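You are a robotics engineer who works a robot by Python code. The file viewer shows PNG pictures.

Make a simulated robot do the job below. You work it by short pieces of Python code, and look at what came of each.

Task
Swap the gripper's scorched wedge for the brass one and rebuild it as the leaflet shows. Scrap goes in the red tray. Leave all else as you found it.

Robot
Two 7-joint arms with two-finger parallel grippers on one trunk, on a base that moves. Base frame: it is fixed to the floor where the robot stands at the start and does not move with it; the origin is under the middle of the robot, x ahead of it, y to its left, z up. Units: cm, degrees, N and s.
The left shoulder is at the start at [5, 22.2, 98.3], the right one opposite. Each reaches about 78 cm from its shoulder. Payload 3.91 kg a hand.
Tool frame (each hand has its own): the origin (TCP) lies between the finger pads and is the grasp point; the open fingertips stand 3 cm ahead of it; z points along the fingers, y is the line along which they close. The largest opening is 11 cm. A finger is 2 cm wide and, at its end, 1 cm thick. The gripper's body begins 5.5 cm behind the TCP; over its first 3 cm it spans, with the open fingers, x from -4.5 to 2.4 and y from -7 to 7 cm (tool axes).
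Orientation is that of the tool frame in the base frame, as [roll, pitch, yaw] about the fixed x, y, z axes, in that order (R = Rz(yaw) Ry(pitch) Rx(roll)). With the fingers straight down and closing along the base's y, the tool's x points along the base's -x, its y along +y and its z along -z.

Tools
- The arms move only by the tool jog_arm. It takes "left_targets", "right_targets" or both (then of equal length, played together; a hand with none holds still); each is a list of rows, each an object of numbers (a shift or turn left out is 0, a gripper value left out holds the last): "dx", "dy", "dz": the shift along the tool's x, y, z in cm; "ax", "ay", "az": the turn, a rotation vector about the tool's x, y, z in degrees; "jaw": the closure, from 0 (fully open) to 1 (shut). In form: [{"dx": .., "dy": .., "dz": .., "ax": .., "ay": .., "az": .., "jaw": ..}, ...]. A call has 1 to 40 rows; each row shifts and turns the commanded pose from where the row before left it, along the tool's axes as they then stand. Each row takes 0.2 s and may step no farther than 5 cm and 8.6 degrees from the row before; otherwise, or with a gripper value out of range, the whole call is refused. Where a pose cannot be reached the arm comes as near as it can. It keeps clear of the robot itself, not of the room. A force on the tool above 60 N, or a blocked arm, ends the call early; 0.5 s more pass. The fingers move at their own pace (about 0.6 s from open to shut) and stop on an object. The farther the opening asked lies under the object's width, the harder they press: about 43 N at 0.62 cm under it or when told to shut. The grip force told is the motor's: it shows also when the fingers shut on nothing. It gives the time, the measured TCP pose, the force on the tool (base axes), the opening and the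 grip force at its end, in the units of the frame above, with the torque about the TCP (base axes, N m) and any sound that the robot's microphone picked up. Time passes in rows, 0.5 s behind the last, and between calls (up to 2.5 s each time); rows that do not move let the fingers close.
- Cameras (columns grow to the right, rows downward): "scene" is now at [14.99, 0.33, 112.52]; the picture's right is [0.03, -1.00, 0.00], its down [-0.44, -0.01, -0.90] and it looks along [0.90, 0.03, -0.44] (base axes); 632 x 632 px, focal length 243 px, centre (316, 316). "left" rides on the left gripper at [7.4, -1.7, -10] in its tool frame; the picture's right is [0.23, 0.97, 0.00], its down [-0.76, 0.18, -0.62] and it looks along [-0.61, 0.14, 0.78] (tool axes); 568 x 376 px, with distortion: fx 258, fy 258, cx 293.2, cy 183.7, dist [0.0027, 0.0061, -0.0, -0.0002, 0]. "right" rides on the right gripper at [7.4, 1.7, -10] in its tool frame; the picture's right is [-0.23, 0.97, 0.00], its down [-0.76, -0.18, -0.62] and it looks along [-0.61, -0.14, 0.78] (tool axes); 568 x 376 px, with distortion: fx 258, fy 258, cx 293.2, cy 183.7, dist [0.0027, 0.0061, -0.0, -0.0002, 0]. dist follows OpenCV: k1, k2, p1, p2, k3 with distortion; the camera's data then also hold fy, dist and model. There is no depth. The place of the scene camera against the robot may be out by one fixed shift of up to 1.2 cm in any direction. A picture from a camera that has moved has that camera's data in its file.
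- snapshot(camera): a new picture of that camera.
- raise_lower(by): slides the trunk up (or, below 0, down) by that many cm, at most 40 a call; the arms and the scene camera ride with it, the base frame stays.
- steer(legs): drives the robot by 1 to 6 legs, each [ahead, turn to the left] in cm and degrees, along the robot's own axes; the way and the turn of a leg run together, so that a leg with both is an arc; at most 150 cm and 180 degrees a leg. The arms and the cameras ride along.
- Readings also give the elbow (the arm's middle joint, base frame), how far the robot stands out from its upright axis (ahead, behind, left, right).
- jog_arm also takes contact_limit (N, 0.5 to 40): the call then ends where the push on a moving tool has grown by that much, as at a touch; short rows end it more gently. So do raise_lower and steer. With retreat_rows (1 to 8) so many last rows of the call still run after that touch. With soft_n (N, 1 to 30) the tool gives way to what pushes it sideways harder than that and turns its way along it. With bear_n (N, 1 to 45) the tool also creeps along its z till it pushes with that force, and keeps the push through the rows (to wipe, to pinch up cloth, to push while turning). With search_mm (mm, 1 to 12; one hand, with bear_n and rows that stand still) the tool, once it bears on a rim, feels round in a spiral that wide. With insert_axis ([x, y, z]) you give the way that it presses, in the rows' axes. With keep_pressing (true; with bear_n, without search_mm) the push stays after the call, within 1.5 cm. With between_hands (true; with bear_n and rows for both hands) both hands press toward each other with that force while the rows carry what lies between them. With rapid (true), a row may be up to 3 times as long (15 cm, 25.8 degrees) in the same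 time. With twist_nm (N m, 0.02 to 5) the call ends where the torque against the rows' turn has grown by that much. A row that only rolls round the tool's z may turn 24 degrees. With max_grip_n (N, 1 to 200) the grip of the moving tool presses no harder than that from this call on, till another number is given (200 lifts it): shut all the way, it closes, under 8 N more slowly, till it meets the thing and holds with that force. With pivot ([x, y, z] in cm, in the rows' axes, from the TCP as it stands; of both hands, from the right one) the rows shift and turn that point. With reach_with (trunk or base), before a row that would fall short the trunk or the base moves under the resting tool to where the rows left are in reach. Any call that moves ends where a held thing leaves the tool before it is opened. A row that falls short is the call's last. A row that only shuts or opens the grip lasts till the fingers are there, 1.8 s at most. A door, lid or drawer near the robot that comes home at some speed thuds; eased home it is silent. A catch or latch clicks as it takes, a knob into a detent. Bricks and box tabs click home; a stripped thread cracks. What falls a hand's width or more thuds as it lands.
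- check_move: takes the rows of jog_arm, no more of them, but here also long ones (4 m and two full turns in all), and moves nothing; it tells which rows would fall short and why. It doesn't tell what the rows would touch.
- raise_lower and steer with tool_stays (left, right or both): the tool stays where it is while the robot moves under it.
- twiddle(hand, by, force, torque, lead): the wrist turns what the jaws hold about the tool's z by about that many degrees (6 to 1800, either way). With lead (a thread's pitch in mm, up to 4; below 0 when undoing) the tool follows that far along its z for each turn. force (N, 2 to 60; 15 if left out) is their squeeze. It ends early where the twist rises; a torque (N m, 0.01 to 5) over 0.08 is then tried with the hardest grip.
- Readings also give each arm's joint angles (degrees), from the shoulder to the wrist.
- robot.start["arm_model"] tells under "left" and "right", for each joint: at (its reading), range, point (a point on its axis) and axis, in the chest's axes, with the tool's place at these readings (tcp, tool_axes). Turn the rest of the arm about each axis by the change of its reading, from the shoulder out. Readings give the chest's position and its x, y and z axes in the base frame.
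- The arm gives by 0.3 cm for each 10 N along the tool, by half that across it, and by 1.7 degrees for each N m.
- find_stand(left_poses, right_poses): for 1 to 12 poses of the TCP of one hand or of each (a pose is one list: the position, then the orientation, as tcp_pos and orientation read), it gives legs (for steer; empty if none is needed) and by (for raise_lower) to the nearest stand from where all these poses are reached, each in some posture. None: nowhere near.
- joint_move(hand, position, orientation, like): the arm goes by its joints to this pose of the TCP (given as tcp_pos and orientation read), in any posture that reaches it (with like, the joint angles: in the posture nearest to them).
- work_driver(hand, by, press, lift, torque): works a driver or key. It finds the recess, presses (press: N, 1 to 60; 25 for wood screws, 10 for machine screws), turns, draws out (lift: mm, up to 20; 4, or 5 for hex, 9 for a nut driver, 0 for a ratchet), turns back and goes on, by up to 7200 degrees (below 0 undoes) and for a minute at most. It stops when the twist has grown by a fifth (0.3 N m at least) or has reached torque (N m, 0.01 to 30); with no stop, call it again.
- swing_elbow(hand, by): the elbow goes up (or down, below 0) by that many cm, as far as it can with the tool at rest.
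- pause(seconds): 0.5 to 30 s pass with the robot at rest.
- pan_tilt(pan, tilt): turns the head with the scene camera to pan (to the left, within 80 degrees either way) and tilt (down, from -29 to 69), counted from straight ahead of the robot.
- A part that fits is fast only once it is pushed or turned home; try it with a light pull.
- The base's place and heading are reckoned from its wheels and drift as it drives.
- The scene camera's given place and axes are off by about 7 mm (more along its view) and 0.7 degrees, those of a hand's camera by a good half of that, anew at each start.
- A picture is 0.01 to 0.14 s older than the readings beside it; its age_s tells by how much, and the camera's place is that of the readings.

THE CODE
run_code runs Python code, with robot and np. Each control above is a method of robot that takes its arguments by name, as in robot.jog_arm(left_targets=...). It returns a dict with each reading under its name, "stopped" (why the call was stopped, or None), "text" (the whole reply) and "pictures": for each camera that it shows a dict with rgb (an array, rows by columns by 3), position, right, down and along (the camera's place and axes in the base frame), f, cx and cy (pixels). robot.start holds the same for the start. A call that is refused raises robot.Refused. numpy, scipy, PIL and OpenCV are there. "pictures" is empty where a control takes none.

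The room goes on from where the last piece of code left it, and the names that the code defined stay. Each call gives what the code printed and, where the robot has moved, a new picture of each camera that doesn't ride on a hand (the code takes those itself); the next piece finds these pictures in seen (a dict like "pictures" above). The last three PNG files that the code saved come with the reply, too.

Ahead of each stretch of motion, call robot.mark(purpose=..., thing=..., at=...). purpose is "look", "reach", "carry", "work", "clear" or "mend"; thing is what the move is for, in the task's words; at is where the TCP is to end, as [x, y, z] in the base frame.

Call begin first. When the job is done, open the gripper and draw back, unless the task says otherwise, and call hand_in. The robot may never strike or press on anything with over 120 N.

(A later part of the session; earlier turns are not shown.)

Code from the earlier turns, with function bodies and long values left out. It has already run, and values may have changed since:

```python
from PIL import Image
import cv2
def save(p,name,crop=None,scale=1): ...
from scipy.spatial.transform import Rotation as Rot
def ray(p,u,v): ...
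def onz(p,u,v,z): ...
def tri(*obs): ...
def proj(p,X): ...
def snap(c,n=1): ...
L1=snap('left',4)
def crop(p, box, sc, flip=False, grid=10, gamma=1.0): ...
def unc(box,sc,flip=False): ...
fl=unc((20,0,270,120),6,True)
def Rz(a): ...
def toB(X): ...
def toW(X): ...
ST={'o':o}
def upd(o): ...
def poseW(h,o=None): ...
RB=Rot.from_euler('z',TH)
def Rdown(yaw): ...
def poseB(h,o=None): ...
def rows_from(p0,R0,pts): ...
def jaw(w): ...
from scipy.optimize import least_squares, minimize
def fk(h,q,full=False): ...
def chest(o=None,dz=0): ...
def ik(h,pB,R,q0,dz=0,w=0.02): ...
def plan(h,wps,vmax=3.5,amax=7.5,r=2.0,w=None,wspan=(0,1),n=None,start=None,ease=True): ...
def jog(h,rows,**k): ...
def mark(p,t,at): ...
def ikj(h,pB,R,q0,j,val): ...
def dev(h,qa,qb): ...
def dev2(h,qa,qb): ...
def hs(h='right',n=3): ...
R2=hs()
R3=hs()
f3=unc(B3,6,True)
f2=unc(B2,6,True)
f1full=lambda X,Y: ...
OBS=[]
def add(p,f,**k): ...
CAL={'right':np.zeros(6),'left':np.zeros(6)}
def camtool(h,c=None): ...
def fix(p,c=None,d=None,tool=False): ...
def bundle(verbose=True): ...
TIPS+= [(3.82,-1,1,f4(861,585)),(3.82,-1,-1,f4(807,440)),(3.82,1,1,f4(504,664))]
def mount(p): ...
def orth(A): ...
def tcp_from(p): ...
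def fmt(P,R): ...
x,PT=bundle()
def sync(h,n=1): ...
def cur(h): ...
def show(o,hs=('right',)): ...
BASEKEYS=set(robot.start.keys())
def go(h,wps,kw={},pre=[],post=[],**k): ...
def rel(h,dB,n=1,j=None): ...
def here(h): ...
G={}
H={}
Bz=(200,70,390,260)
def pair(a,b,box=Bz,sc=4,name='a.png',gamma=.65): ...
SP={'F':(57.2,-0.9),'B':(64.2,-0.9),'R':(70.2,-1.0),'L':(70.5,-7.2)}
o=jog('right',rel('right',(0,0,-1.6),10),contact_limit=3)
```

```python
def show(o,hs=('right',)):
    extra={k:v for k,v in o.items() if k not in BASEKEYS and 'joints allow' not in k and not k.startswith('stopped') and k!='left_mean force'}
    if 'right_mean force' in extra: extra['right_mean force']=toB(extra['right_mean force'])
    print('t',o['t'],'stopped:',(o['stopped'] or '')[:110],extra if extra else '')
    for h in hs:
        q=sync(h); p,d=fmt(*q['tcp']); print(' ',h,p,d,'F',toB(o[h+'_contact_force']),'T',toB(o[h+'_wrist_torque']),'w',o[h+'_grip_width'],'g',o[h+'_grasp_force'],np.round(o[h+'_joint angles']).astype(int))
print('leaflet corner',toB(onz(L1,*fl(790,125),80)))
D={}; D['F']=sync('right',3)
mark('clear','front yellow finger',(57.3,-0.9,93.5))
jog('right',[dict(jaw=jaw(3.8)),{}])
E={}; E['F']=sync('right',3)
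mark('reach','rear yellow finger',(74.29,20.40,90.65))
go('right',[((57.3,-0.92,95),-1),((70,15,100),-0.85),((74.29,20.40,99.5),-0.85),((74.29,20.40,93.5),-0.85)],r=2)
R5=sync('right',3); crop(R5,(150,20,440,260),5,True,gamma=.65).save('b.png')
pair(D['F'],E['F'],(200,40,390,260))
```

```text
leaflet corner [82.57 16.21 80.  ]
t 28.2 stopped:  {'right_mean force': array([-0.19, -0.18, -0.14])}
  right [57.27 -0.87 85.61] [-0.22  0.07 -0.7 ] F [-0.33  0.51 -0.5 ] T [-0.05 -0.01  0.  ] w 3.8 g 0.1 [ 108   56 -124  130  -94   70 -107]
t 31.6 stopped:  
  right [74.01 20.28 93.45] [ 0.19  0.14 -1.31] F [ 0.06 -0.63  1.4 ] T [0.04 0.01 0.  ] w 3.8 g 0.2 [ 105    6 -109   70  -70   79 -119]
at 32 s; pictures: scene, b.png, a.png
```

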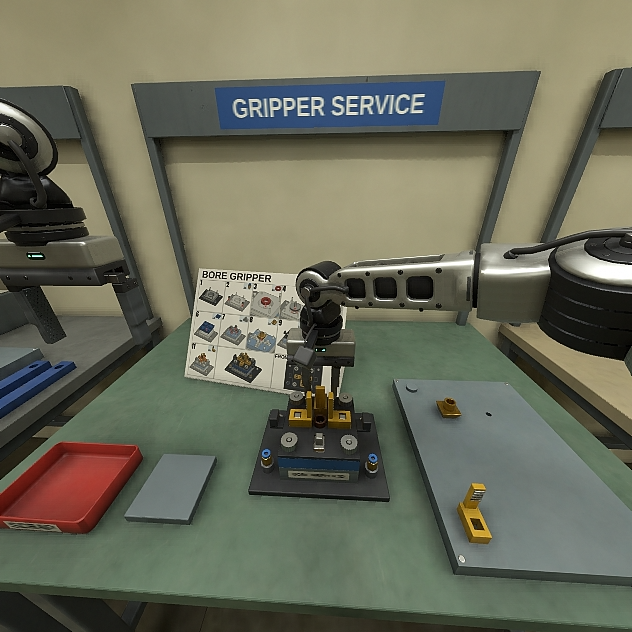

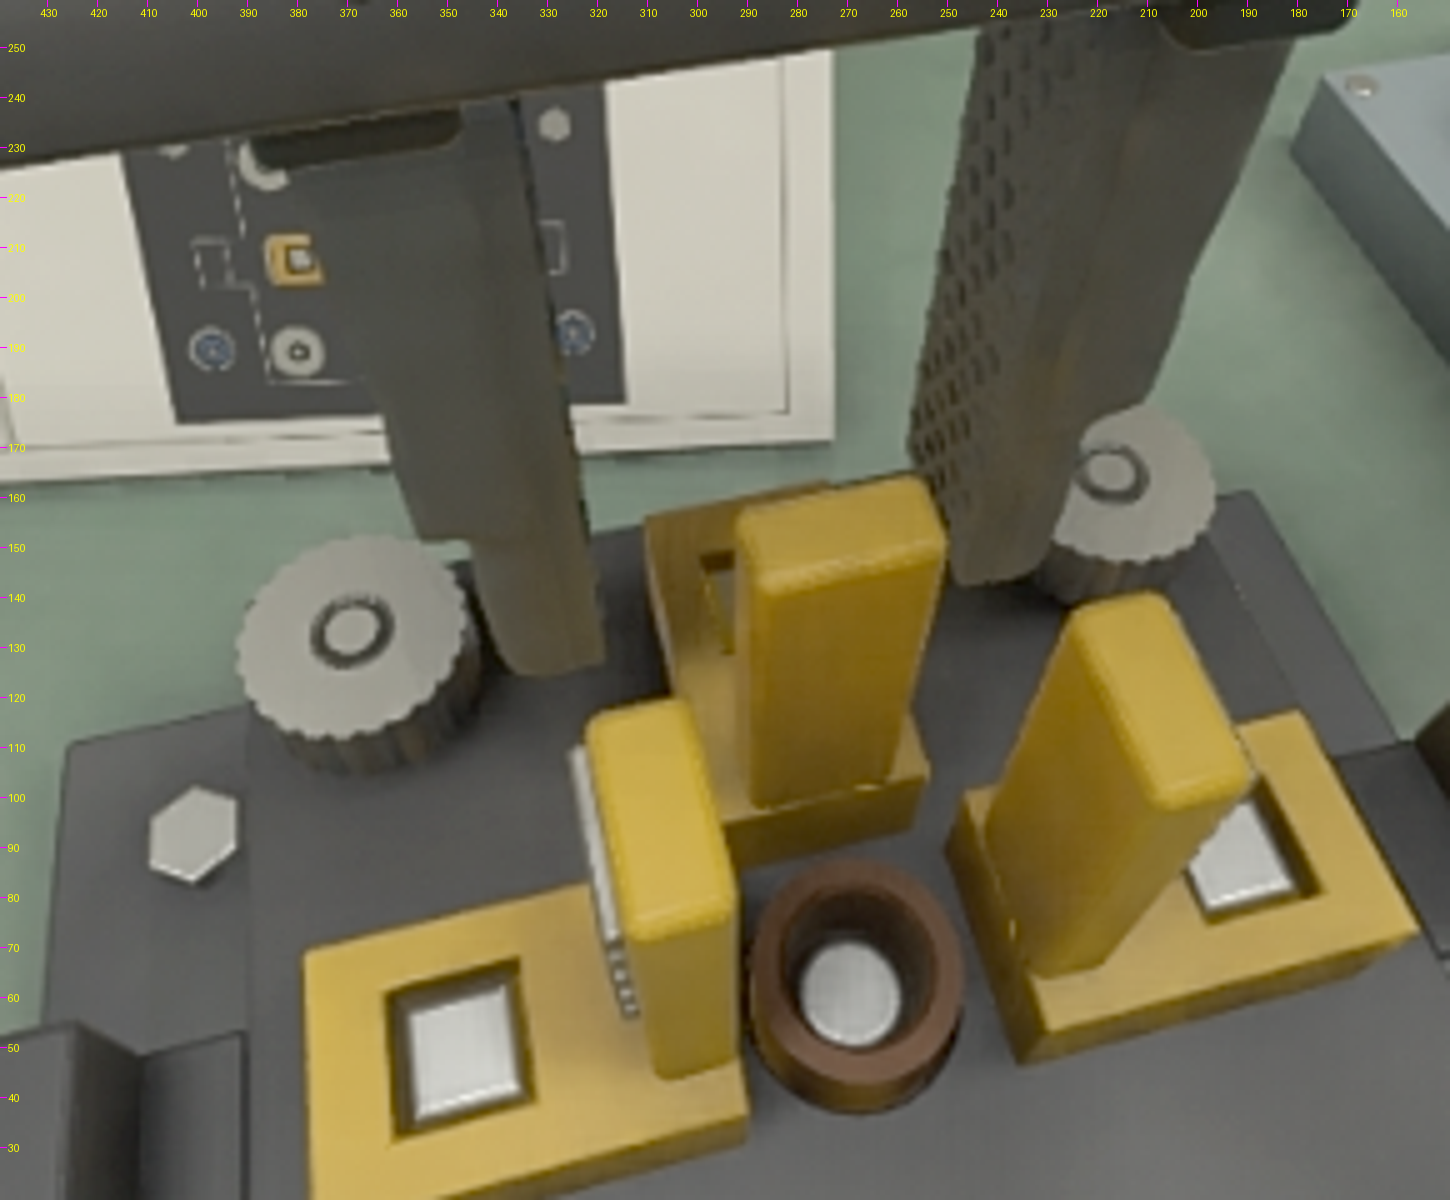

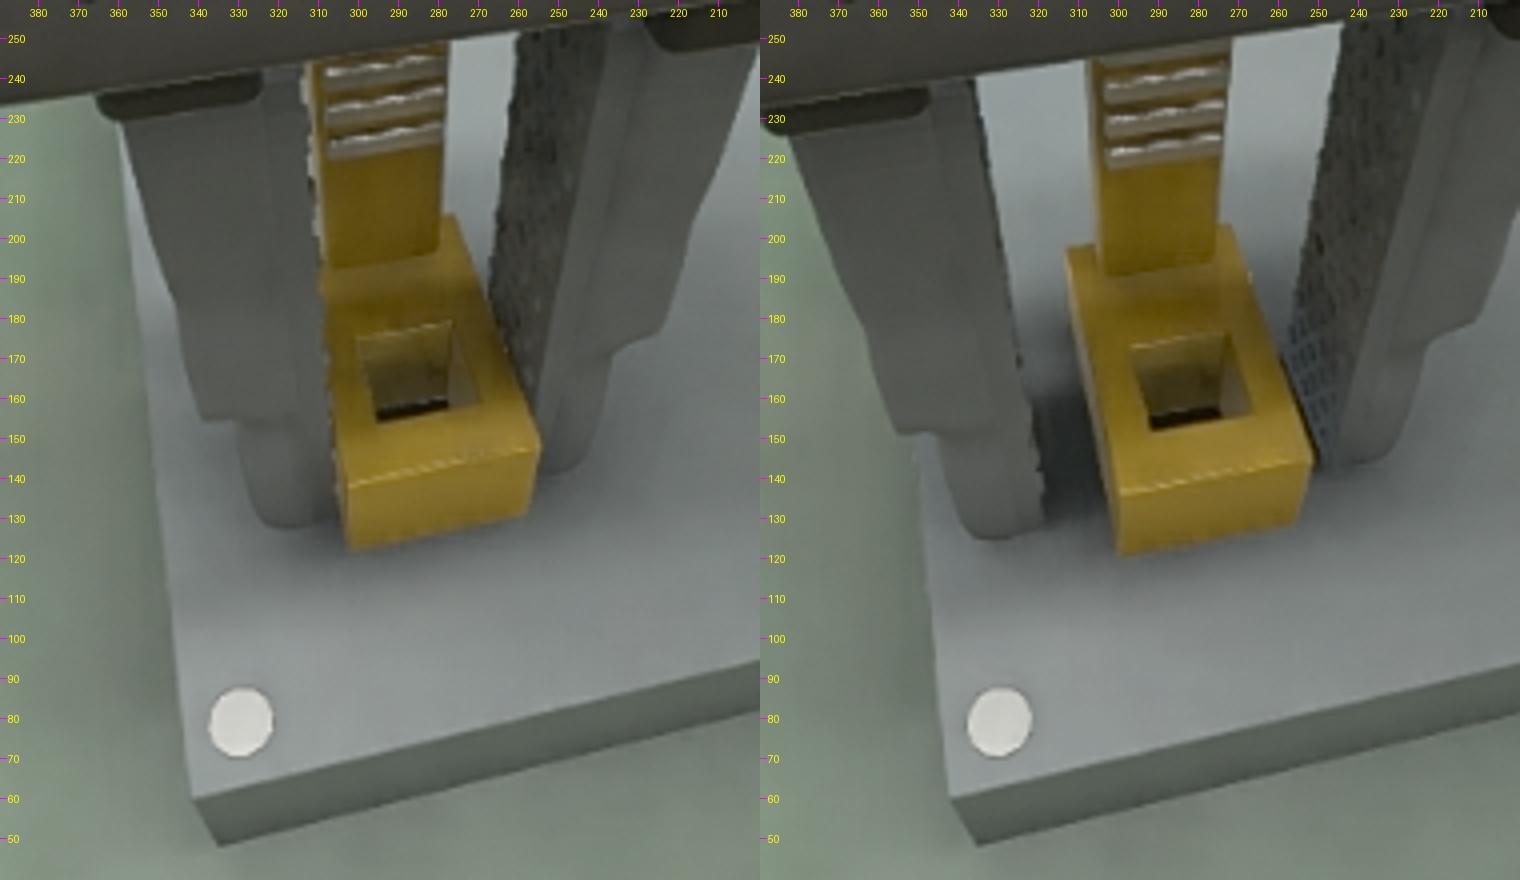

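```python
def flow(a,b,pts,win=21):
    ga=cv2.cvtColor(a['rgb'],cv2.COLOR_RGB2GRAY);gb=cv2.cvtColor(b['rgb'],cv2.COLOR_RGB2GRAY)
    n,s,e=cv2.calcOpticalFlowPyrLK(ga,gb,np.array(pts,np.float32).reshape(-1,1,2),None,winSize=(win,win),maxLevel=1,criteria=(3,50,.001))
    return n.reshape(-1,2)
ga=cv2.cvtColor(D['F']['rgb'],cv2.COLOR_RGB2GRAY); m=np.zeros_like(ga); m[5:215,400:563]=255; m[5:250,5:170]=255; m[5:100,170:400]=255
pts=cv2.goodFeaturesToTrack(ga,14,.02,25,mask=m).reshape(-1,2); n=flow(D['F'],E['F'],pts)
for a,b in zip(pts,n):
    X=onz(fix(D['F']),*a,82.3); print(a,(b-a).round(2),(proj(fix(E['F']),X)[0]-a).round(2))
f5=unc((150,20,440,260),5,True)
add(R5,f5,nBL=(352,631),nBR=(1110,474),hL=(461,1049),cBR=(1251,490),cBL=(247,706),collar=(857,970))
x,PT=bundle(); print(); print(x[-30:].reshape(-1,6))
```

```text
[322.  77.] [0.57 0.12] [-0.63  0.79]
[456. 161.] [-0.88  0.86] [-1.84  1.07]
[334.  49.] [ 0.6  -0.01] [-0.5   0.96]
[515. 211.] [-1.73  0.78] [-2.78  0.87]
[487. 213.] [-0.48  0.22] [-2.47  0.76]
[542. 146.] [-8.33  2.56] [-2.71  1.6 ]
[509. 152.] [-4.57  1.72] [-2.33  1.39]
[533. 172.] [-1.28  0.45] [-2.76  1.31]
[481. 157.] [-5.19  1.67] [-2.05  1.21]
[252.  83.] [19.83 -4.99] [-0.64  0.32]
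[ 8. 56.] [24.88 -8.71] [-2.42 -1.4 ]
[295.  58.] [-0.37 -0.1 ] [-0.49  0.66]
[  5. 128.] [-14.7   -3.19] [-2.72 -1.11]
[180.   7.] [-3.18  0.33] [-0.52 -0.17]
cal [ 0.24  0.11  1.03 -0.47 -1.78 -0.91] sd [0.05 0.03 0.06 0.1  0.14 0.12] a 0.9875114650278839
unit [70.   20.44 -0.49  4.75 89.41  6.35 87.38  3.95 89.8 ] sd [0.06 0.03 0.15 0.01 0.07 0.02 0.08 0.02 0.08]
rms 5.130707647713721
res [('nBR', (np.float64(-1.1), np.float64(-0.6))), ('cFR', (np.float64(0.0), np.float64(-1.2))), ('nFL', (np.float64(1.3), np.float64(0.9))), ('cFL', (np.float64(-1.9), np.float64(-0.1))), ('cBR', (np.float64(-0.8), np.float64(-2.5))), ('nFL', (np.float64(1.0), np.float64(0.7))), ('nFR', (np.float64(-0.9), np.float64(0.7))), ('nBR', (np.float64(-0.5), np.float64(-0.8))), ('hF', (np.float64(0.4), np.float64(1.3))), ('cFL', (np.float64(-1.0), np.float64(-0.3))), ('cFR', (np.float64(0.4), np.float64(-1.7))), ('nFL', (np.float64(1.3), np.float64(1.0))), ('nFR', (np.float64(-1.1), np.float64(0.0))), ('hF', (np.float64(0.7), np.float64(1.4))), ('cFL', (np.float64(-1.5), np.float64(-1.8))), ('nBL', (np.float64(-1.4), np.float64(-3.7))), ('nBR', (np.float64(-7.4), np.float64(-2.7))), ('hL', (np.float64(0.8), np.float64(-6.0))), ('cBR', (np.float64(15.5), np.float64(5.5))), ('cBL', (np.float64(-4.6), np.float64(11.8)))]
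tips [-1.57 -1.37 -0.33  0.08  0.23  0.46 -1.14 -0.76  0.29 -0.99  1.3   0.91  0.03  1.29  0.57 -0.53  0.66 -0.86 -0.02  1.19]
nFR [65.21 15.73 89.41]; nFL [65.29 25.23 89.41]; nBR [74.71 15.65 89.41]; nBL [74.79 25.14 89.41]; cFR [63.6  14.15 87.38]; cFL [63.71 26.84 87.38]; cBR [76.29 14.04 87.38]; cBL [76.4  26.73 87.38]; hF [66.05 20.47 89.8 ]; hB [73.95 20.4  89.8 ]; hR [69.97 16.49 89.8 ]; hL [70.03 24.39 89.8 ]; blueL [65.68 29.35 85.23]; blueR [65.67 11.58 85.05]; boltR [75.98 11.52 82.3 ]; brass [77.89 -6.01 86.24]; collar [72.14 19.77 82.3 ]; dotFL [54.5   1.99 82.3 ]; dotFR [ 54.45 -24.45  82.15]; hole [ 78.12 -14.72  82.79]; plFR [61.96  9.2  80.88]; 
[[-0.13  0.05 -0.01  0.1   0.3  -0.06]
 [ 0.01  0.01 -0.24  0.01  0.36 -0.18]
 [-0.18 -0.02  0.02  0.06  0.23 -0.16]
 [-0.1  -0.1   0.28 -0.13  0.13  0.17]
 [ 0.4   0.07 -0.06 -0.11 -1.18  0.34]]
at 32 s; pictures: none, as the robot has not moved
```

```python
OBS[:]=[ob for ob in OBS if not (ob[0] is R5 and ob[1] in('cBR','cBL','collar'))]
def bundle(verbose=True,h='right'):
    pics=[]; [pics.append(p) for p,_,_ in OBS if not any(p is x for x in pics)]
    sym=dict(nFR=(-1,-1,'n'),nFL=(-1,1,'n'),nBR=(1,-1,'n'),nBL=(1,1,'n'),cFR=(-1,-1,'c'),cFL=(-1,1,'c'),cBR=(1,-1,'c'),cBL=(1,1,'c'),hF=(-1,0,'h'),hB=(1,0,'h'),hR=(0,-1,'h'),hL=(0,1,'h'))
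    free=sorted({n for _,n,_ in OBS if n not in sym})
    X0=[toB(tri(*[(fix(p),*uv) for p,m,uv in OBS if m==n])[0]) if sum(m==n for _,m,_ in OBS)>1 else toB(onz(*[(fix(p),*uv) for p,m,uv in OBS if m==n][0],82.3)) for n in free]
    x0=np.r_[CAL['right'],1.0,70.3,20.5,-1,4.8,88.9,6.5,87.2,4,89.2,np.ravel(X0),np.zeros(6*len(pics))]
    idx=[[k for k,y in enumerate(pics) if y is p][0] for p,_,_ in OBS]
    def pts(x):
        g=x[7:16]; dims=dict(n=g[3:5],c=g[5:7],h=g[7:9]); P={}
        for n,(a,b,k) in sym.items(): P[n]=np.r_[g[:2],0]+Rz(np.radians(g[2]))@np.array([a*dims[k][0],b*dims[k][0],dims[k][1]])
        for i,n in enumerate(free): P[n]=x[16+3*i:19+3*i]
        return P
    def f(x):
        P=pts(x); D=x[16+3*len(free):].reshape(-1,6); r=[]
        cams=[fix(p,x[:6],D[i]) for i,p in enumerate(pics)]
        for (p,n,uv),i in zip(OBS,idx): r+=list((proj(cams[i],toW(P[n]))[0]-uv)/.4)
        ct=fix(R3,x[:6],tool=True)
        for w,sy,sx,uv in TIPS: r+=list((proj(ct,[sx*x[6],sy*w/2,3])[0]-uv)/1.0)
        r+=list(x[:3]/.4)+list(x[3:6]/.35)+list((D/[.06,.06,.06,.16,.16,.16]).ravel())
        for i,n in enumerate(free): r.append((P[n][2]-X0[i][2])/5)
        return np.array(r)
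    s=least_squares(f,x0); x=s.x; sd=np.sqrt(np.diag(np.linalg.inv(s.jac.T@s.jac)))
    if verbose:
        print('cal',x[:6],'sd',sd[:6],'a',x[6]); print('unit',x[7:16],'sd',sd[7:16]); print('rms',np.sqrt(np.mean(s.fun**2)))
        print('res',[(idx[i],n,(s.fun[2*i:2*i+2]*.4).round(1).tolist()) for i,(p,n,uv) in enumerate(OBS) if np.abs(s.fun[2*i:2*i+2]).max()>2])
        for n,v in pts(x).items(): print(n,v,end='; ')
        print()
    DD=x[16+3*len(free):].reshape(-1,6)
    for p,d in zip(pics,DD): p['fit']=(p['tcp'][0]+d[:3],Rot.from_rotvec(np.radians(d[3:]))*p['tcp'][1])
    if verbose:
        for p in pics[-3:]: print(fmt(*p['tcp']),'->',fmt(*p['fit']))
    return x,pts(x)
x,PT=bundle(); CAL['right']=x[:6]
```

```text
cal [-0.18  0.33  0.83  0.01  0.05 -0.06] sd [0.05 0.04 0.06 0.13 0.16 0.14] a 0.9649420369252488
unit [70.18 20.4  -0.85  4.81 88.9   6.47 87.21  3.99 89.17] sd [0.06 0.04 0.17 0.02 0.08 0.02 0.09 0.02 0.09]
rms 0.5535749970760658
res []
nFR [65.31 15.66 88.9 ]; nFL [65.45 25.27 88.9 ]; nBR [74.92 15.52 88.9 ]; nBL [75.06 25.13 88.9 ]; cFR [63.62 14.02 87.21]; cFL [63.81 26.96 87.21]; cBR [76.55 13.83 87.21]; cBL [76.75 26.77 87.21]; hF [66.19 20.45 89.17]; hB [74.18 20.34 89.17]; hR [70.12 16.4  89.17]; hL [70.24 24.39 89.17]; blueL [65.78 29.44 84.81]; blueR [65.54 11.44 84.75]; boltR [75.39 11.19 82.3 ]; brass [77.6  -6.37 85.84]; dotFL [54.13  1.94 82.3 ]; dotFR [ 53.72 -24.56  82.44]; hole [ 77.58 -15.11  82.46]; plFR [61.64  9.07 80.71]; 
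(array([65.91, 20.66, 97.62]), array([-0.29,  0.12, -1.04])) -> (array([65.89, 20.64, 97.58]), array([-0.33,  0.2 , -1.06]))
(array([66.29, 20.64, 90.65]), array([ 0.19, -0.36, -1.01])) -> (array([66.19, 20.53, 90.65]), array([ 0.14, -0.31, -0.96]))
(array([74.01, 20.28, 93.45]), array([ 0.19,  0.14, -1.31])) -> (array([74.1 , 20.37, 93.46]), array([ 0.22,  0.12, -1.34]))
at 32 s; pictures: none, as the robot has not moved
```

```python
def Rb(d): return RB*Rot.from_euler('xyz',d,degrees=True)*RB.inv()*Rdown(0)
CMD={'right':(toW((74.11,20.37,93.47)),Rb([0.05,0.1,-1.05])),'left':(toW((66.03,50.0,110.05)),Rb([-0.05,-0.03,0.2]))}
def cur(h): return CMD[h]
def compose(P,R,rows):
    out=[(P,R)]
    for r in rows:
        P=P+R.apply([r.get('dx',0),r.get('dy',0),r.get('dz',0)]); R=R*Rot.from_rotvec([r.get('ax',0),r.get('ay',0),r.get('az',0)],degrees=True); out.append((P,R))
    return out
def reading(h):
    q=ST[h]; return (q['tcp'][0]+q['raw'][0])/2,Rot.concatenate([q['tcp'][1],q['raw'][1]]).mean()
def track(h,rows,o,reset=False):
    path=compose(*CMD[h],rows); P,R=path[-1]; Pm,Rm=reading(h)
    if o['stopped'] and rows:
        best=None
        for (a,Ra),(b,Rb_) in zip(path[:-1],path[1:]):
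            for t in np.linspace(0,1,21):
                p=a+(b-a)*t; Rt=Ra*Rot.from_rotvec((Ra.inv()*Rb_).as_rotvec()*t); e=np.linalg.norm(p-Pm)+(Rt.inv()*Rm).magnitude()*5
                if best is None or e<best[0]: best=(e,p,Rt)
        _,P,R=best
    F=np.linalg.norm(o[h+'_contact_force']); e=np.linalg.norm(Pm-P); a=(Rm*R.inv()).as_rotvec()
    if reset or (F<4 and (e>.45 or np.degrees(np.linalg.norm(a))>1.2)):
        if not reset: print('  RESYNC',toB(Pm-P),np.degrees(a))
        P,R=Pm,Rm
    elif F<4: P=P+.15*(Pm-P); R=Rot.from_rotvec(.1*a)*R
    CMD[h]=(P,R); print('   cmd',*fmt(P,R))
def jog(h,rows,reset=False,**k):
    o=upd(robot.jog_arm(**{h+'_targets':rows},**k)); show(o,(h,)); track(h,rows,o,reset); return o
def keep(h,n=3):
    q=sync(h,n); q['cmd']=CMD[h]; return q
YAW=-0.87
GP={'F':np.array([66.18,20.42,90.65])}
go('right',[((74.18,20.34,90.65),YAW)],vmax=1.2,post=[dict(jaw=1.0),{},{}],kw=dict(max_grip_n=30))
G['B']=keep('right'); GP['B']=here('right')
mark('carry','rear yellow finger',(*SP['B'],85.5))
o=jog('right',rel('right',(0,0,3.0),6),contact_limit=20)
H['B']=keep('right'); pair(G['B'],H['B'],(200,40,390,260))
```

```text
t 33.9 stopped:  {'right_mean force': array([ 0.37,  0.47, -0.02])}
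  right [74.24 20.32 90.69] [ 0.26  0.21 -0.72] F [0.48 0.65 0.  ] T [-0.01 -0.    0.04] w 2.4 g 29.0 [ 102    6 -110   70  -71   76 -119]
   cmd [74.2  20.34 90.66] [ 0.02  0.02 -0.85]
t 35.5 stopped:  
  right [74.31 20.33 93.76] [ 0.22  0.18 -0.69] F [ 0.75 -1.2  -1.7 ] T [ 0.01 -0.01  0.01] w 2.4 g 28.8 [ 105    6 -109   70  -70   80 -120]
   cmd [74.21 20.34 93.67] [ 0.04  0.03 -0.84]
at 36 s; pictures: scene, a.png
```

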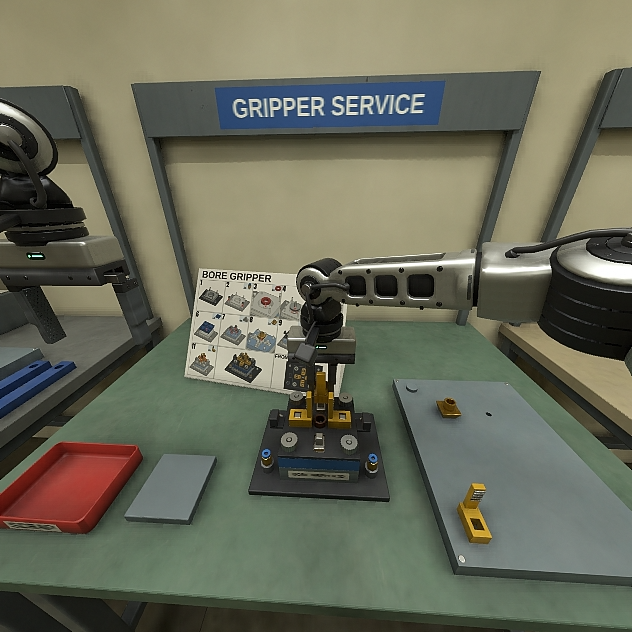

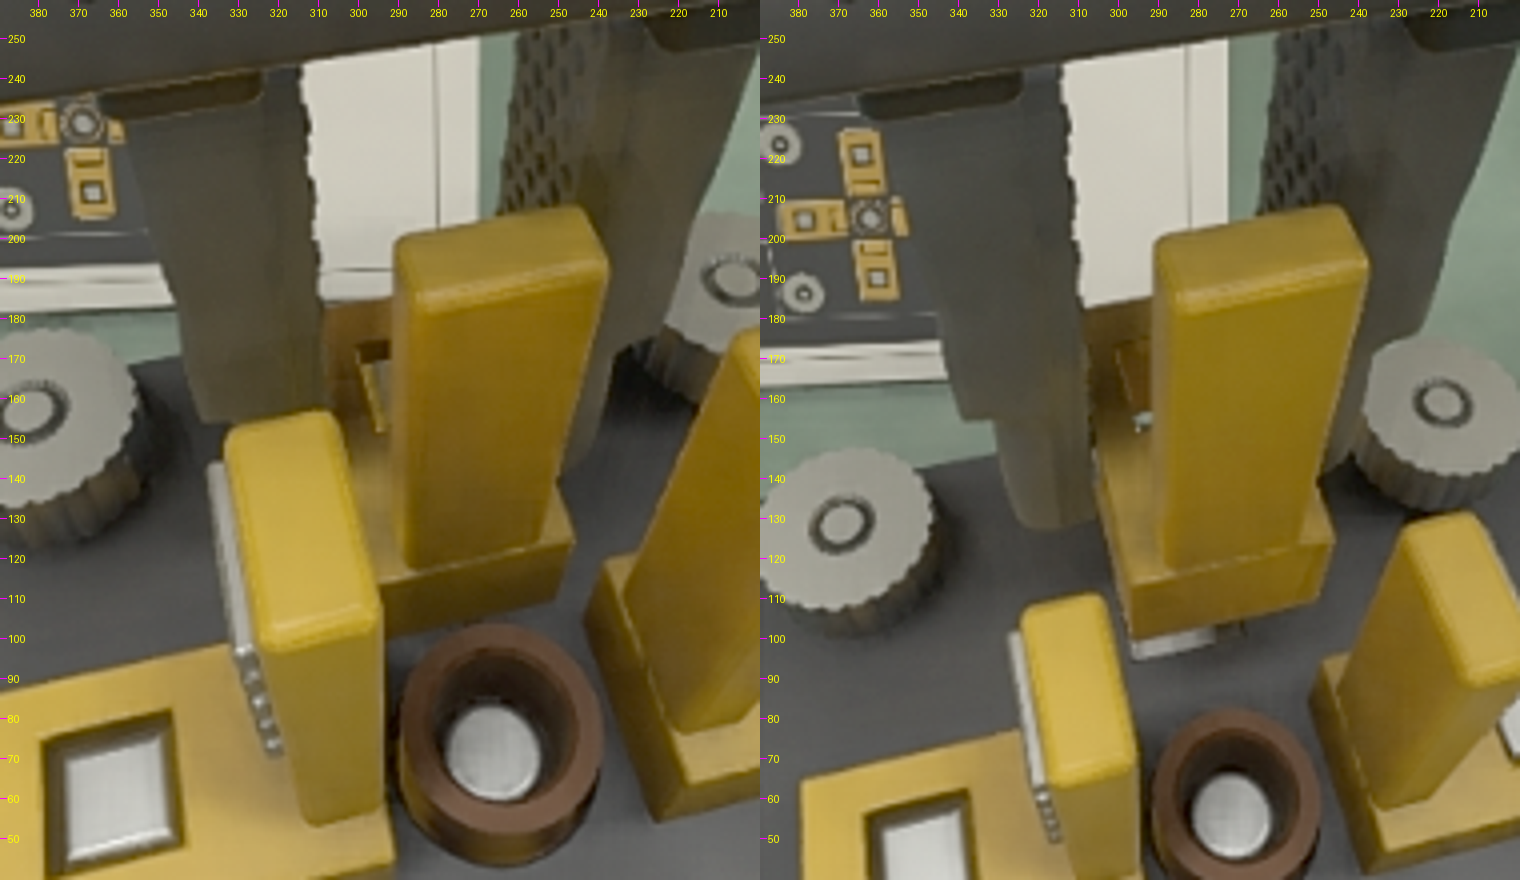

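```python
def setdown(k,path,yaw,z,wopen,thing):
    mark('carry',thing,(*SP[k],z))
    rows=plan('right',path+[((*SP[k],z+.5),yaw)],start=cur('right'),r=2.5)
    P,R=compose(*cur('right'),rows)[-1]
    rows+=[dict(dz=.3),dict(dz=.2),{},{}]
    o=jog('right',rows); D[k]=keep('right'); return o
setdown('B',[((75.8,18,94.2),YAW),((74,8,94),YAW),((*SP['B'],91),YAW)],YAW,85.53,3.8,'rear yellow finger')
```

```text
t 38.8 stopped:  {'right_mean force': array([-0.26, -0.73, -0.68])}
  right [64.37 -1.02 85.66] [ 0.07  0.17 -0.64] F [-0.45 -0.96 -0.4 ] T [-0.01 -0.02 -0.01] w 2.4 g 28.8 [ 106   49 -121  113  -88   69 -118]
   cmd [64.22 -0.92 85.55] [ 0.01  0.01 -0.85]
at 39 s; pictures: scene
```

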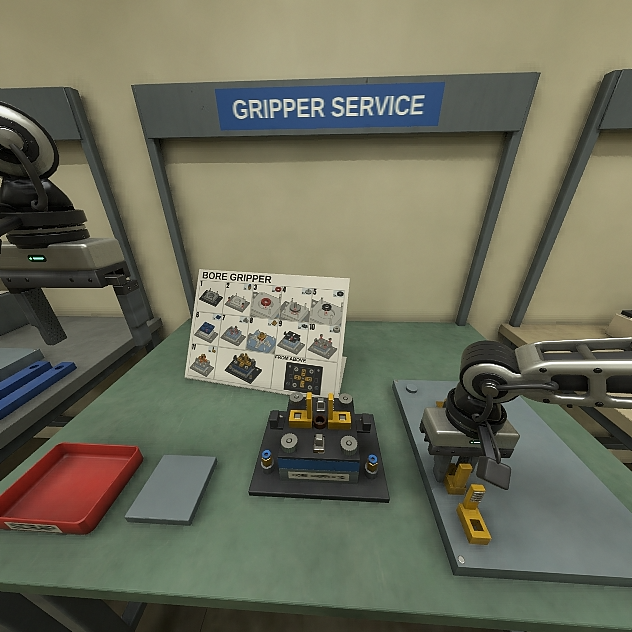

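```python
o=jog('right',[dict(dz=.1),dict(dz=.1),{},{}]); D['B']=keep('right')
fz=o['right_mean force'][2]
if fz>0:
    mark('clear','rear yellow finger',(*SP['B'],94))
    jog('right',[dict(jaw=jaw(3.8))]); E['B']=keep('right')
    mark('reach','right yellow finger',(70.12,16.40,90.65))
    go('right',[((*SP['B'],95),YAW),((69,11,99),YAW-75),((70.12,16.40,98.5),YAW-90),((70.12,16.40,93.5),YAW-90)],r=2.5)
    R6=keep('right'); crop(R6,(150,20,440,260),5,True,gamma=.65).save('b.png')
    pair(D['B'],E['B'],(200,40,390,260))
```

```text
t 39.7 stopped:  {'right_mean force': array([-0.98, -1.35,  4.98])}
  right [64.36 -1.01 85.65] [ 0.02  0.05 -0.65] F [-1.25 -0.88  4.4 ] T [-0.01  0.04  0.02] w 2.4 g 28.8 [ 106   49 -121  113  -88   69 -118]
   cmd [64.22 -0.92 85.35] [ 0.01  0.01 -0.85]
t 40.7 stopped:  {'right_mean force': array([ 0.02,  0.06, -0.03])}
  right [64.36 -1.01 85.66] [ 0.03  0.03 -0.64] F [-0.2  -0.53 -0.2 ] T [ 0.01 -0.02  0.02] w 3.77 g 0.0 [ 106   49 -121  113  -88   69 -118]
   cmd [64.24 -0.93 85.39] [ 0.01  0.01 -0.83]
t 44.9 stopped:  
  right [70.32 16.33 93.34] [  0.09  -0.12 -90.87] F [0.94 0.09 0.  ] T [-0.01  0.02  0.  ] w 3.77 g 0.2 [ 113   14 -118   88  -65   71  -25]
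   cmd [70.14 16.39 93.48] [  0.01  -0.01 -90.87]
at 45 s; pictures: scene, b.png, a.png
```

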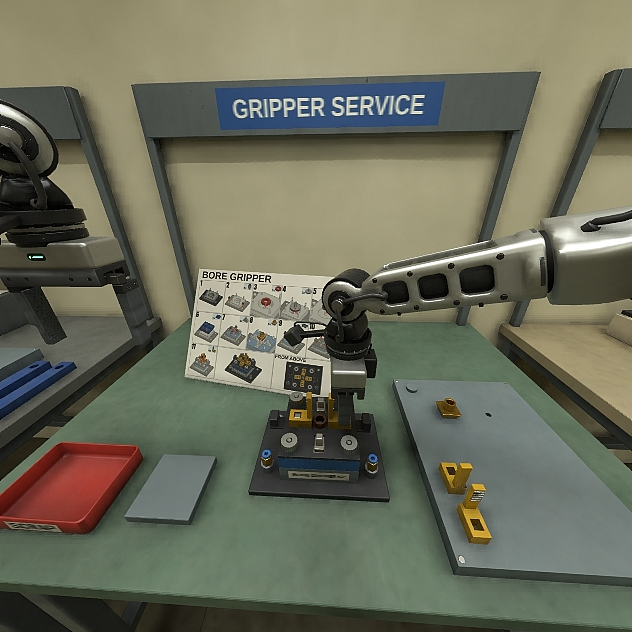

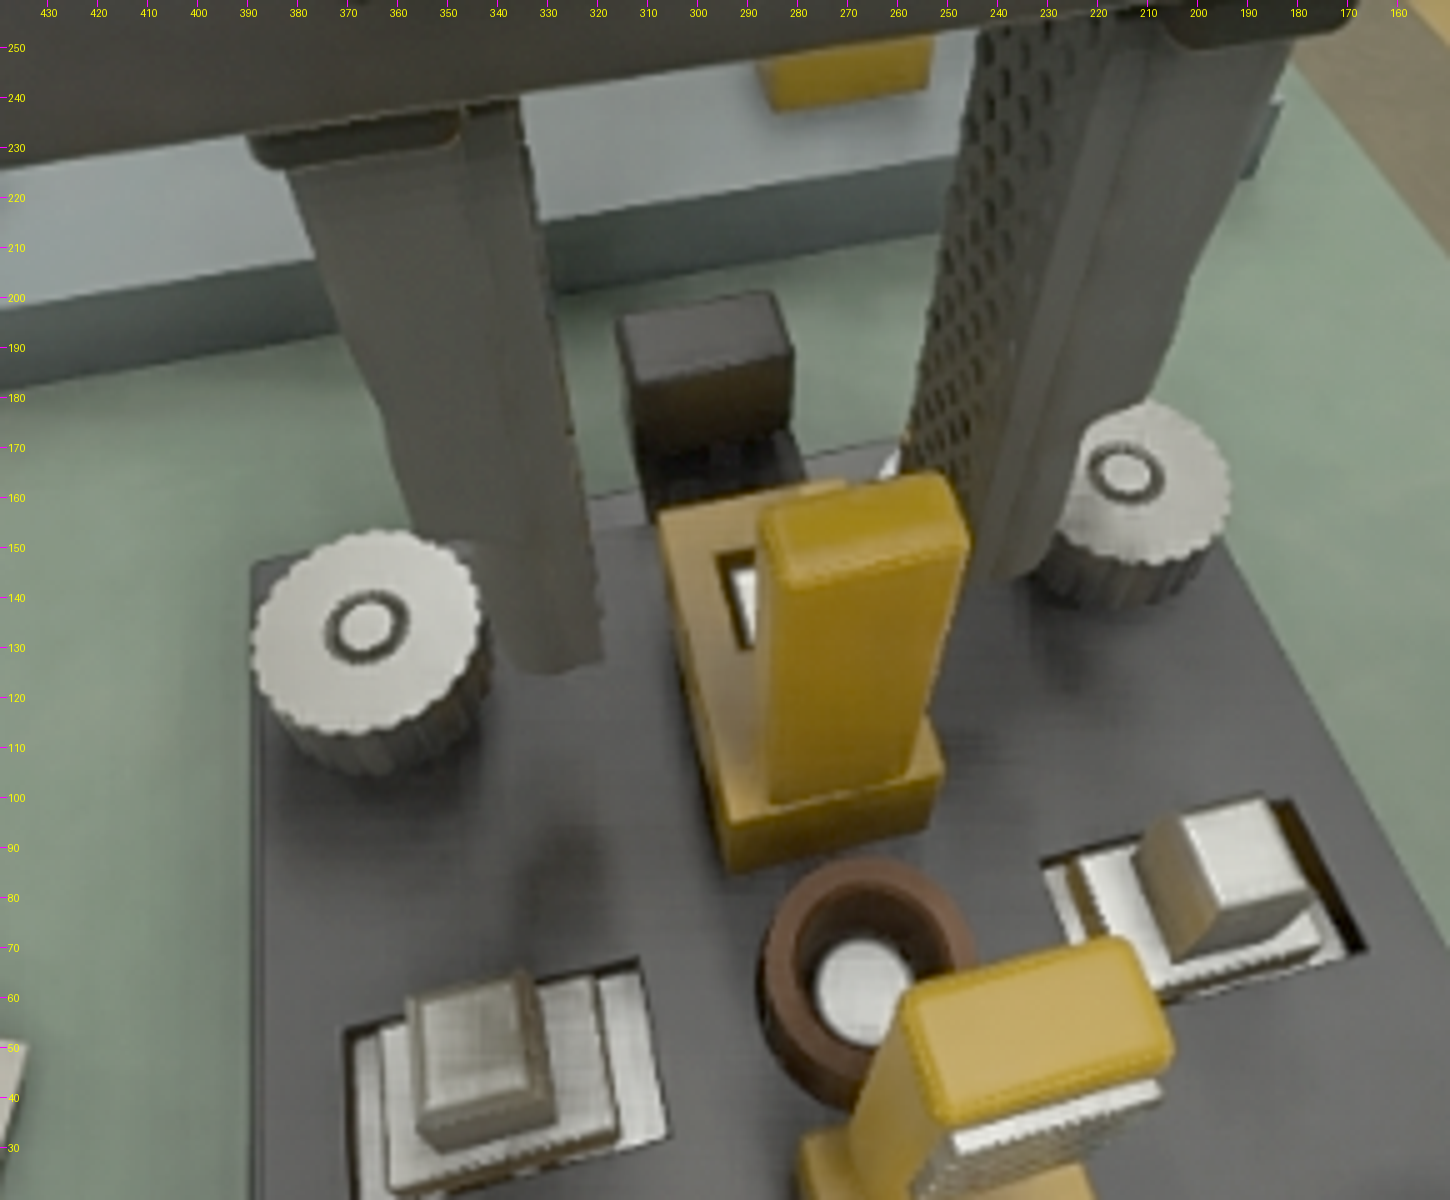

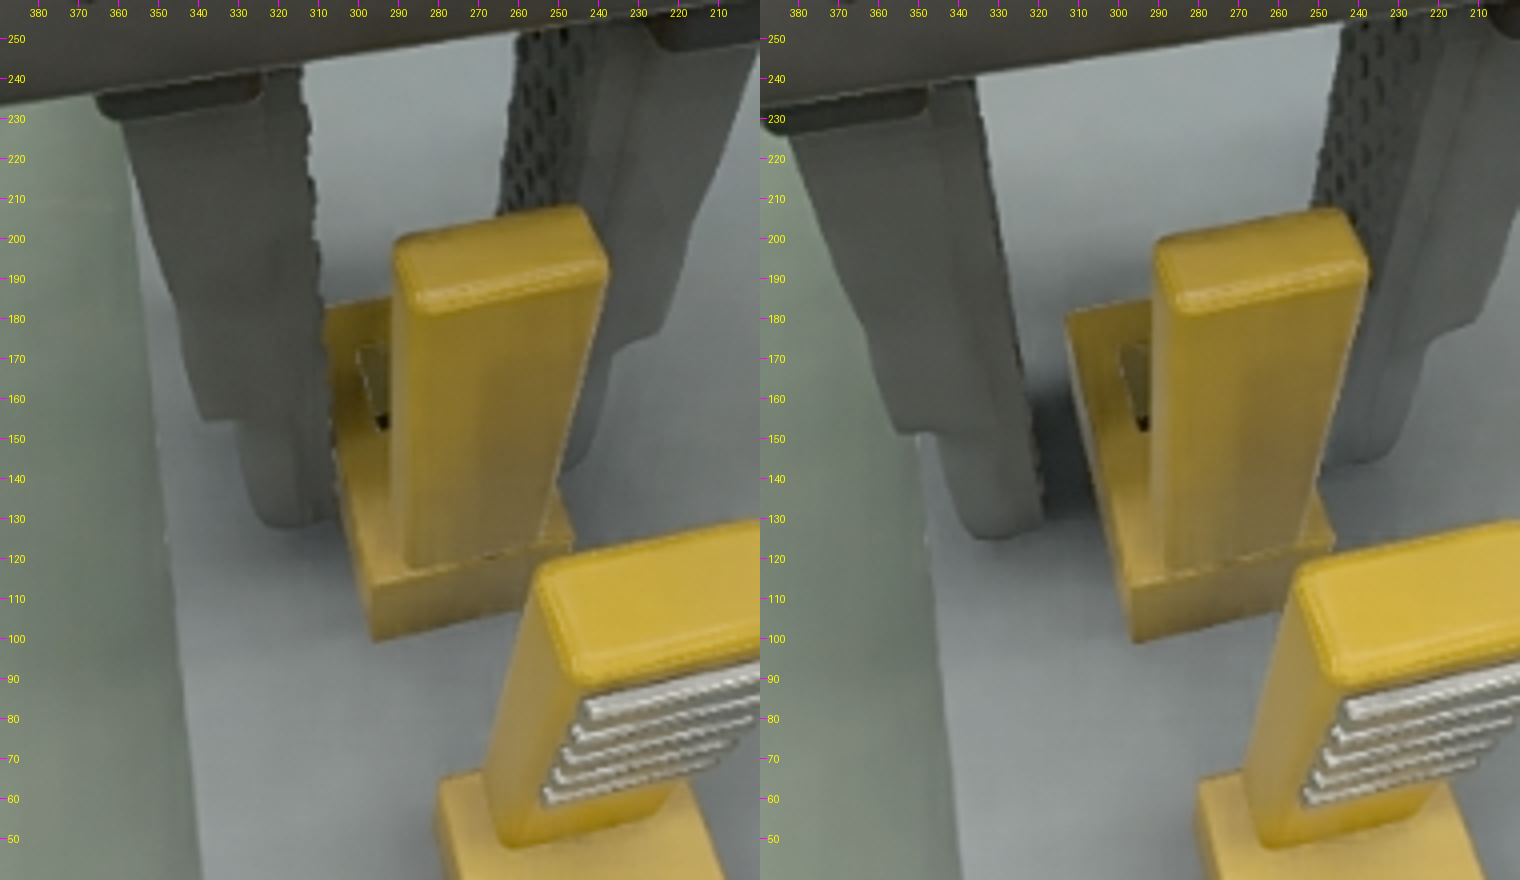

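```python
add(R6,f5,nBR=(366,626),nFR=(1127,473),cBR=(251,566),rod=(864,992),collar=(866,968))
add(R5,f5,rod=(850,993))
OBS[:]=[ob for ob in OBS if ob[1]!='collar']
x,PT=bundle(); CAL['right']=x[:6]
def locate(p,obs,sp=.15,sa=.2,verbose=True):
    """obs: list of (XB,(u,v)); returns true tcp pose"""
    P0=(p['tcp'][0]+p['raw'][0])/2; q=dict(p); q['tcp']=(P0,p['tcp'][1])
    def f(d):
        c=fix(q,None,d); return np.r_[np.concatenate([(proj(c,toW(X))[0]-uv)/.4 for X,uv in obs]),d[:3]/sp,d[3:]/sa]
    s=least_squares(f,np.zeros(6)); d=s.x
    p['fit']=(P0+d[:3],Rot.from_rotvec(np.radians(d[3:]))*p['tcp'][1])
    if verbose: print('fit',*fmt(*p['fit']),'res',(s.fun[:-6]*.4).round(1))
    return p['fit']
def camfit(p):
    q=dict(p); q['tcp']=p.get('fit',p['tcp']); return fix(q)
```

```text
cal [-0.28  0.32  0.77 -0.03  0.49  0.04] sd [0.05 0.04 0.05 0.13 0.16 0.14] a 0.9614805677783729
unit [70.15 20.36 -1.12  4.79 88.9   6.48 87.38  3.99 89.21] sd [0.04 0.04 0.17 0.01 0.07 0.02 0.07 0.02 0.07]
rms 1.1058084240470787
res [(1, 'cBR', [-0.0, 1.1]), (3, 'nFL', [-1.1, 0.1]), (3, 'cFL', [0.9, -0.1]), (5, 'nBR', [0.4, 2.0]), (5, 'cBR', [-0.4, -3.3])]
nFR [65.27 15.67 88.9 ]; nFL [65.45 25.24 88.9 ]; nBR [74.84 15.48 88.9 ]; nBL [75.02 25.05 88.9 ]; cFR [63.54 14.   87.38]; cFL [63.79 26.97 87.38]; cBR [76.5  13.75 87.38]; cBL [76.75 26.71 87.38]; hF [66.16 20.44 89.21]; hB [74.13 20.28 89.21]; hR [70.07 16.37 89.21]; hL [70.22 24.34 89.21]; blueL [65.74 29.4  84.94]; blueR [65.45 11.44 84.83]; boltR [75.31 11.17 82.3 ]; brass [77.42 -6.36 85.83]; dotFL [54.05  1.97 82.3 ]; dotFR [ 53.54 -24.47  82.5 ]; hole [ 77.34 -15.06  82.48]; plFR [61.52  9.09 80.84]; rod [70.12 20.41 87.28]; 
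(array([66.29, 20.64, 90.65]), array([ 0.19, -0.36, -1.01])) -> (array([66.17, 20.53, 90.66]), array([ 0.31, -0.29, -1.09]))
(array([74.01, 20.28, 93.45]), array([ 0.19,  0.14, -1.31])) -> (array([74.09, 20.32, 93.42]), array([ 0.22,  0.12, -1.47]))
(array([70.32, 16.33, 93.34]), array([  0.09,  -0.12, -90.87])) -> (array([70.3 , 16.39, 93.26]), array([ -0.19,   0.21, -90.49]))
at 45 s; pictures: none, as the robot has not moved
```

```python
OBS[:]=[(p,('k'+n if n in('cFR','cFL','cBR','cBL') else n),uv) for p,n,uv in OBS]
import inspect
OBS.append((R3,'cFR',f3(1332,850)))  # keeps the cover size determined
OBS.append((R2,'cFR',f2(921,546)))
x,PT=bundle(); CAL['right']=x[:6]
```

```text
cal [-0.15  0.34  0.84  0.08 -0.06 -0.08] sd [0.05 0.04 0.05 0.13 0.17 0.14] a 0.9679727268591579
unit [70.15 20.38 -0.8   4.78 88.96  6.45 87.26  3.98 89.23] sd [0.04 0.04 0.17 0.01 0.07 0.03 0.09 0.02 0.08]
rms 0.6898953993446951
res [(1, 'kcBR', [-0.8, 1.7])]
nFR [65.3  15.66 88.96]; nFL [65.44 25.23 88.96]; nBR [74.87 15.52 88.96]; nBL [75.01 25.09 88.96]; cFR [63.62 14.02 87.26]; cFL [63.8  26.91 87.26]; cBR [76.51 13.84 87.26]; cBL [76.69 26.73 87.26]; hF [66.18 20.43 89.23]; hB [74.13 20.32 89.23]; hR [70.1  16.4  89.23]; hL [70.21 24.35 89.23]; blueL [65.75 29.34 84.98]; blueR [65.55 11.43 84.82]; boltR [75.52 11.19 82.3 ]; brass [77.59 -6.35 85.95]; dotFL [54.19  1.92 82.3 ]; dotFR [ 53.78 -24.59  82.44]; hole [ 77.58 -15.08  82.61]; kcBR [76.43 13.61 87.69]; kcFL [63.78 26.88 87.37]; kcFR [63.65 14.   87.22]; plFR [61.67  9.05 80.79]; rod [70.15 20.38 87.3 ]; 
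(array([66.29, 20.64, 90.65]), array([ 0.19, -0.36, -1.01])) -> (array([66.21, 20.51, 90.66]), array([ 0.16, -0.32, -1.  ]))
(array([74.01, 20.28, 93.45]), array([ 0.19,  0.14, -1.31])) -> (array([74.1 , 20.35, 93.46]), array([ 0.21,  0.13, -1.34]))
(array([70.32, 16.33, 93.34]), array([  0.09,  -0.12, -90.87])) -> (array([70.3 , 16.39, 93.32]), array([ -0.03,  -0.02, -90.84]))
at 45 s; pictures: none, as the robot has not moved
```

```python
def adopt(p,h='right'): CMD[h]=(p['fit'][0],CMD[h][1])
adopt(R6); YAW=-0.85
go('right',[((70.11,16.40,92),YAW-90),((70.11,16.40,90.65),YAW-90)],vmax=1.2,post=[dict(jaw=1.0),{},{}],kw=dict(max_grip_n=30))
G['R']=keep('right'); GP['R']=here('right')
mark('carry','right yellow finger',(*SP['R'],85.5))
o=jog('right',rel('right',(0,0,3.0),6),contact_limit=20)
H['R']=keep('right'); pair(G['R'],H['R'],(200,40,390,260))
```

```text
t 47.5 stopped:  {'right_mean force': array([-0.12, -0.24,  0.15])}
  right [70.17 16.24 90.85] [  0.16  -0.09 -90.82] F [0.12 0.71 0.8 ] T [-0.01  0.03 -0.02] w 2.37 g 28.3 [ 111   14 -119   88  -68   68  -24]
   cmd [70.12 16.39 90.68] [  0.01  -0.01 -90.85]
t 49.1 stopped:  
  right [70.34 16.25 93.82] [  0.18  -0.05 -90.87] F [-0.27 -0.12 -1.1 ] T [-0.03  0.01  0.01] w 2.37 g 28.9 [ 114   14 -117   88  -65   72  -25]
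   cmd [70.12 16.37 93.7 ] [  0.03  -0.02 -90.85]
at 49 s; pictures: scene, a.png
```

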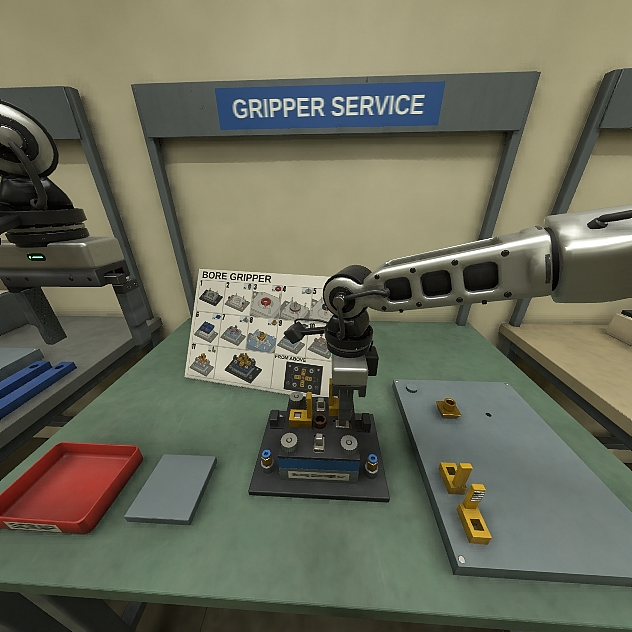

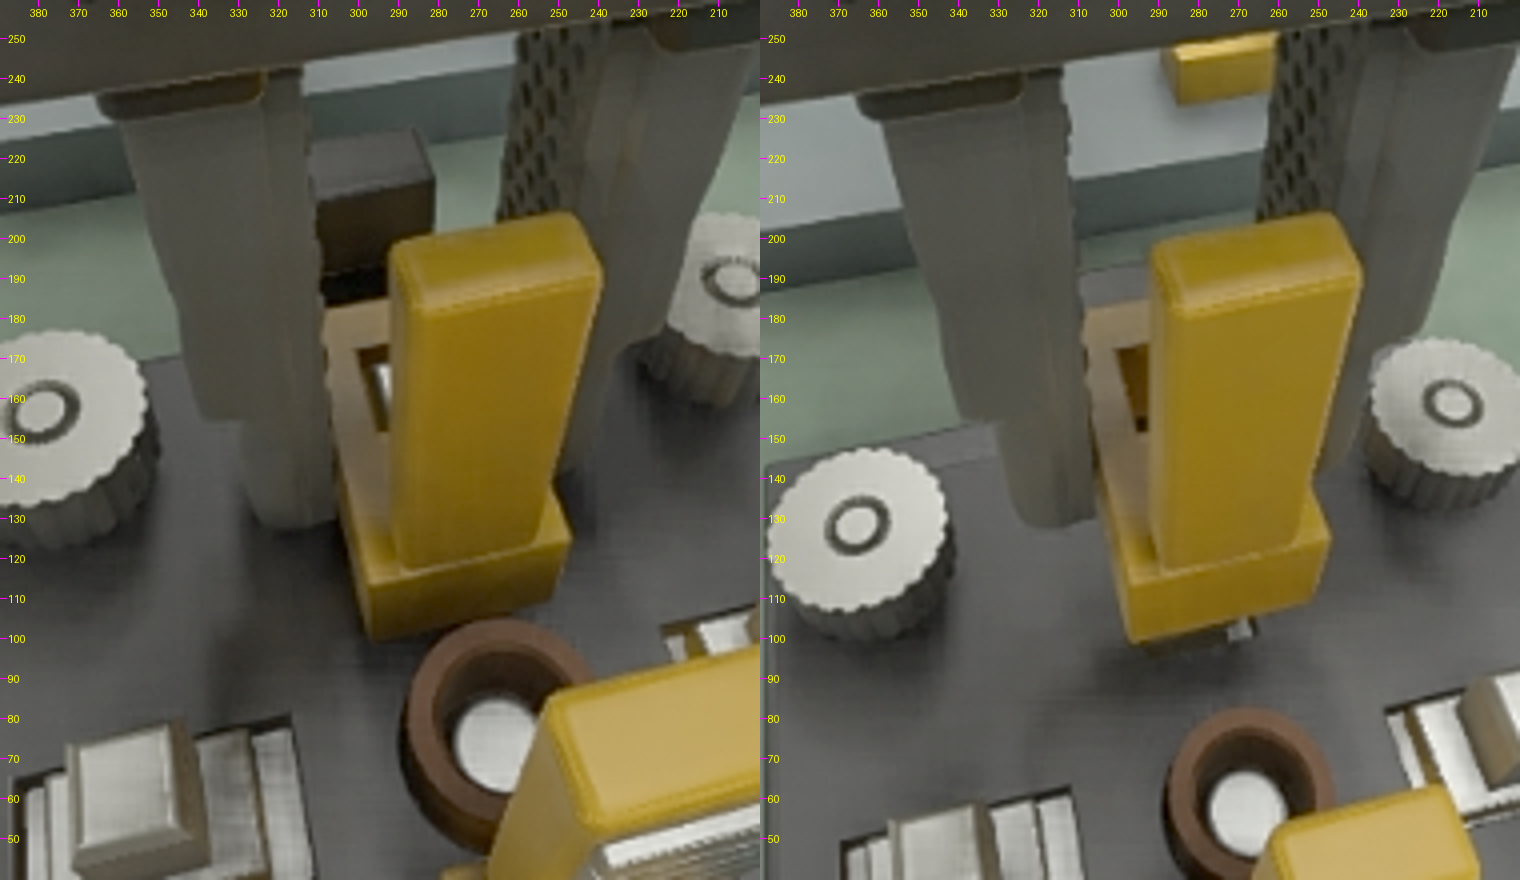

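```python
def bear(k,fmin=1.0,h='right'):
    for i in range(4):
        fz=ST['o'][h+'_mean force'][2]
        if fz>fmin: break
        jog(h,[dict(dz=.12),{},{}])
    D[k]=keep(h); return ST['o'][h+'_mean force'][2]>fmin
setdown('R',[((70.2,3,93.5),YAW-90),((*SP['R'],90),YAW-90)],YAW-90,85.38,3.8,'right yellow finger')
if bear('R'):
    mark('clear','right yellow finger',(*SP['R'],94))
    jog('right',[dict(jaw=jaw(3.8))]); E['R']=keep('right')
    mark('reach','left yellow finger',(70.21,24.35,90.65))
    go('right',[((*SP['R'],96),YAW-90),((70.2,15,99.5),YAW-90),((70.2,24.35,99.5),YAW-90),((70.2,24.35,93.5),YAW-90)],r=2.0)
    R7=keep('right'); crop(R7,(150,20,440,260),5,True,gamma=.65).save('b.png')
    pair(D['R'],E['R'],(200,40,390,260))
```

```text
t 51.8 stopped:  {'right_mean force': array([-0.87, -1.7 ,  4.15])}
  right [70.19 -1.08 85.83] [  0.19  -0.05 -90.8 ] F [-1.12 -0.93  4.7 ] T [0.03 0.06 0.  ] w 2.37 g 28.8 [ 107   41 -125   98  -80   65  -38]
   cmd [70.2  -1.   85.38] [  0.     0.   -90.85]
t 52.8 stopped:  {'right_mean force': array([-0.14, -0.15,  0.26])}
  right [70.18 -1.08 85.82] [  0.16  -0.09 -90.82] F [ 0.57 -0.3   0.2 ] T [ 0.02  0.02 -0.05] w 3.76 g 0.1 [ 108   41 -125   99  -80   65  -38]
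   cmd [70.19 -1.01 85.44] [  0.02  -0.01 -90.85]
t 56.2 stopped:  
  right [70.05 24.34 93.61] [  0.11  -0.07 -90.94] F [-0.33 -1.24  0.  ] T [-0.02  0.01  0.  ] w 3.76 g 0.0 [ 109    1 -113   76  -65   74  -22]
   cmd [70.18 24.35 93.51] [  0.01  -0.01 -90.86]
at 56 s; pictures: scene, b.png, a.png
```

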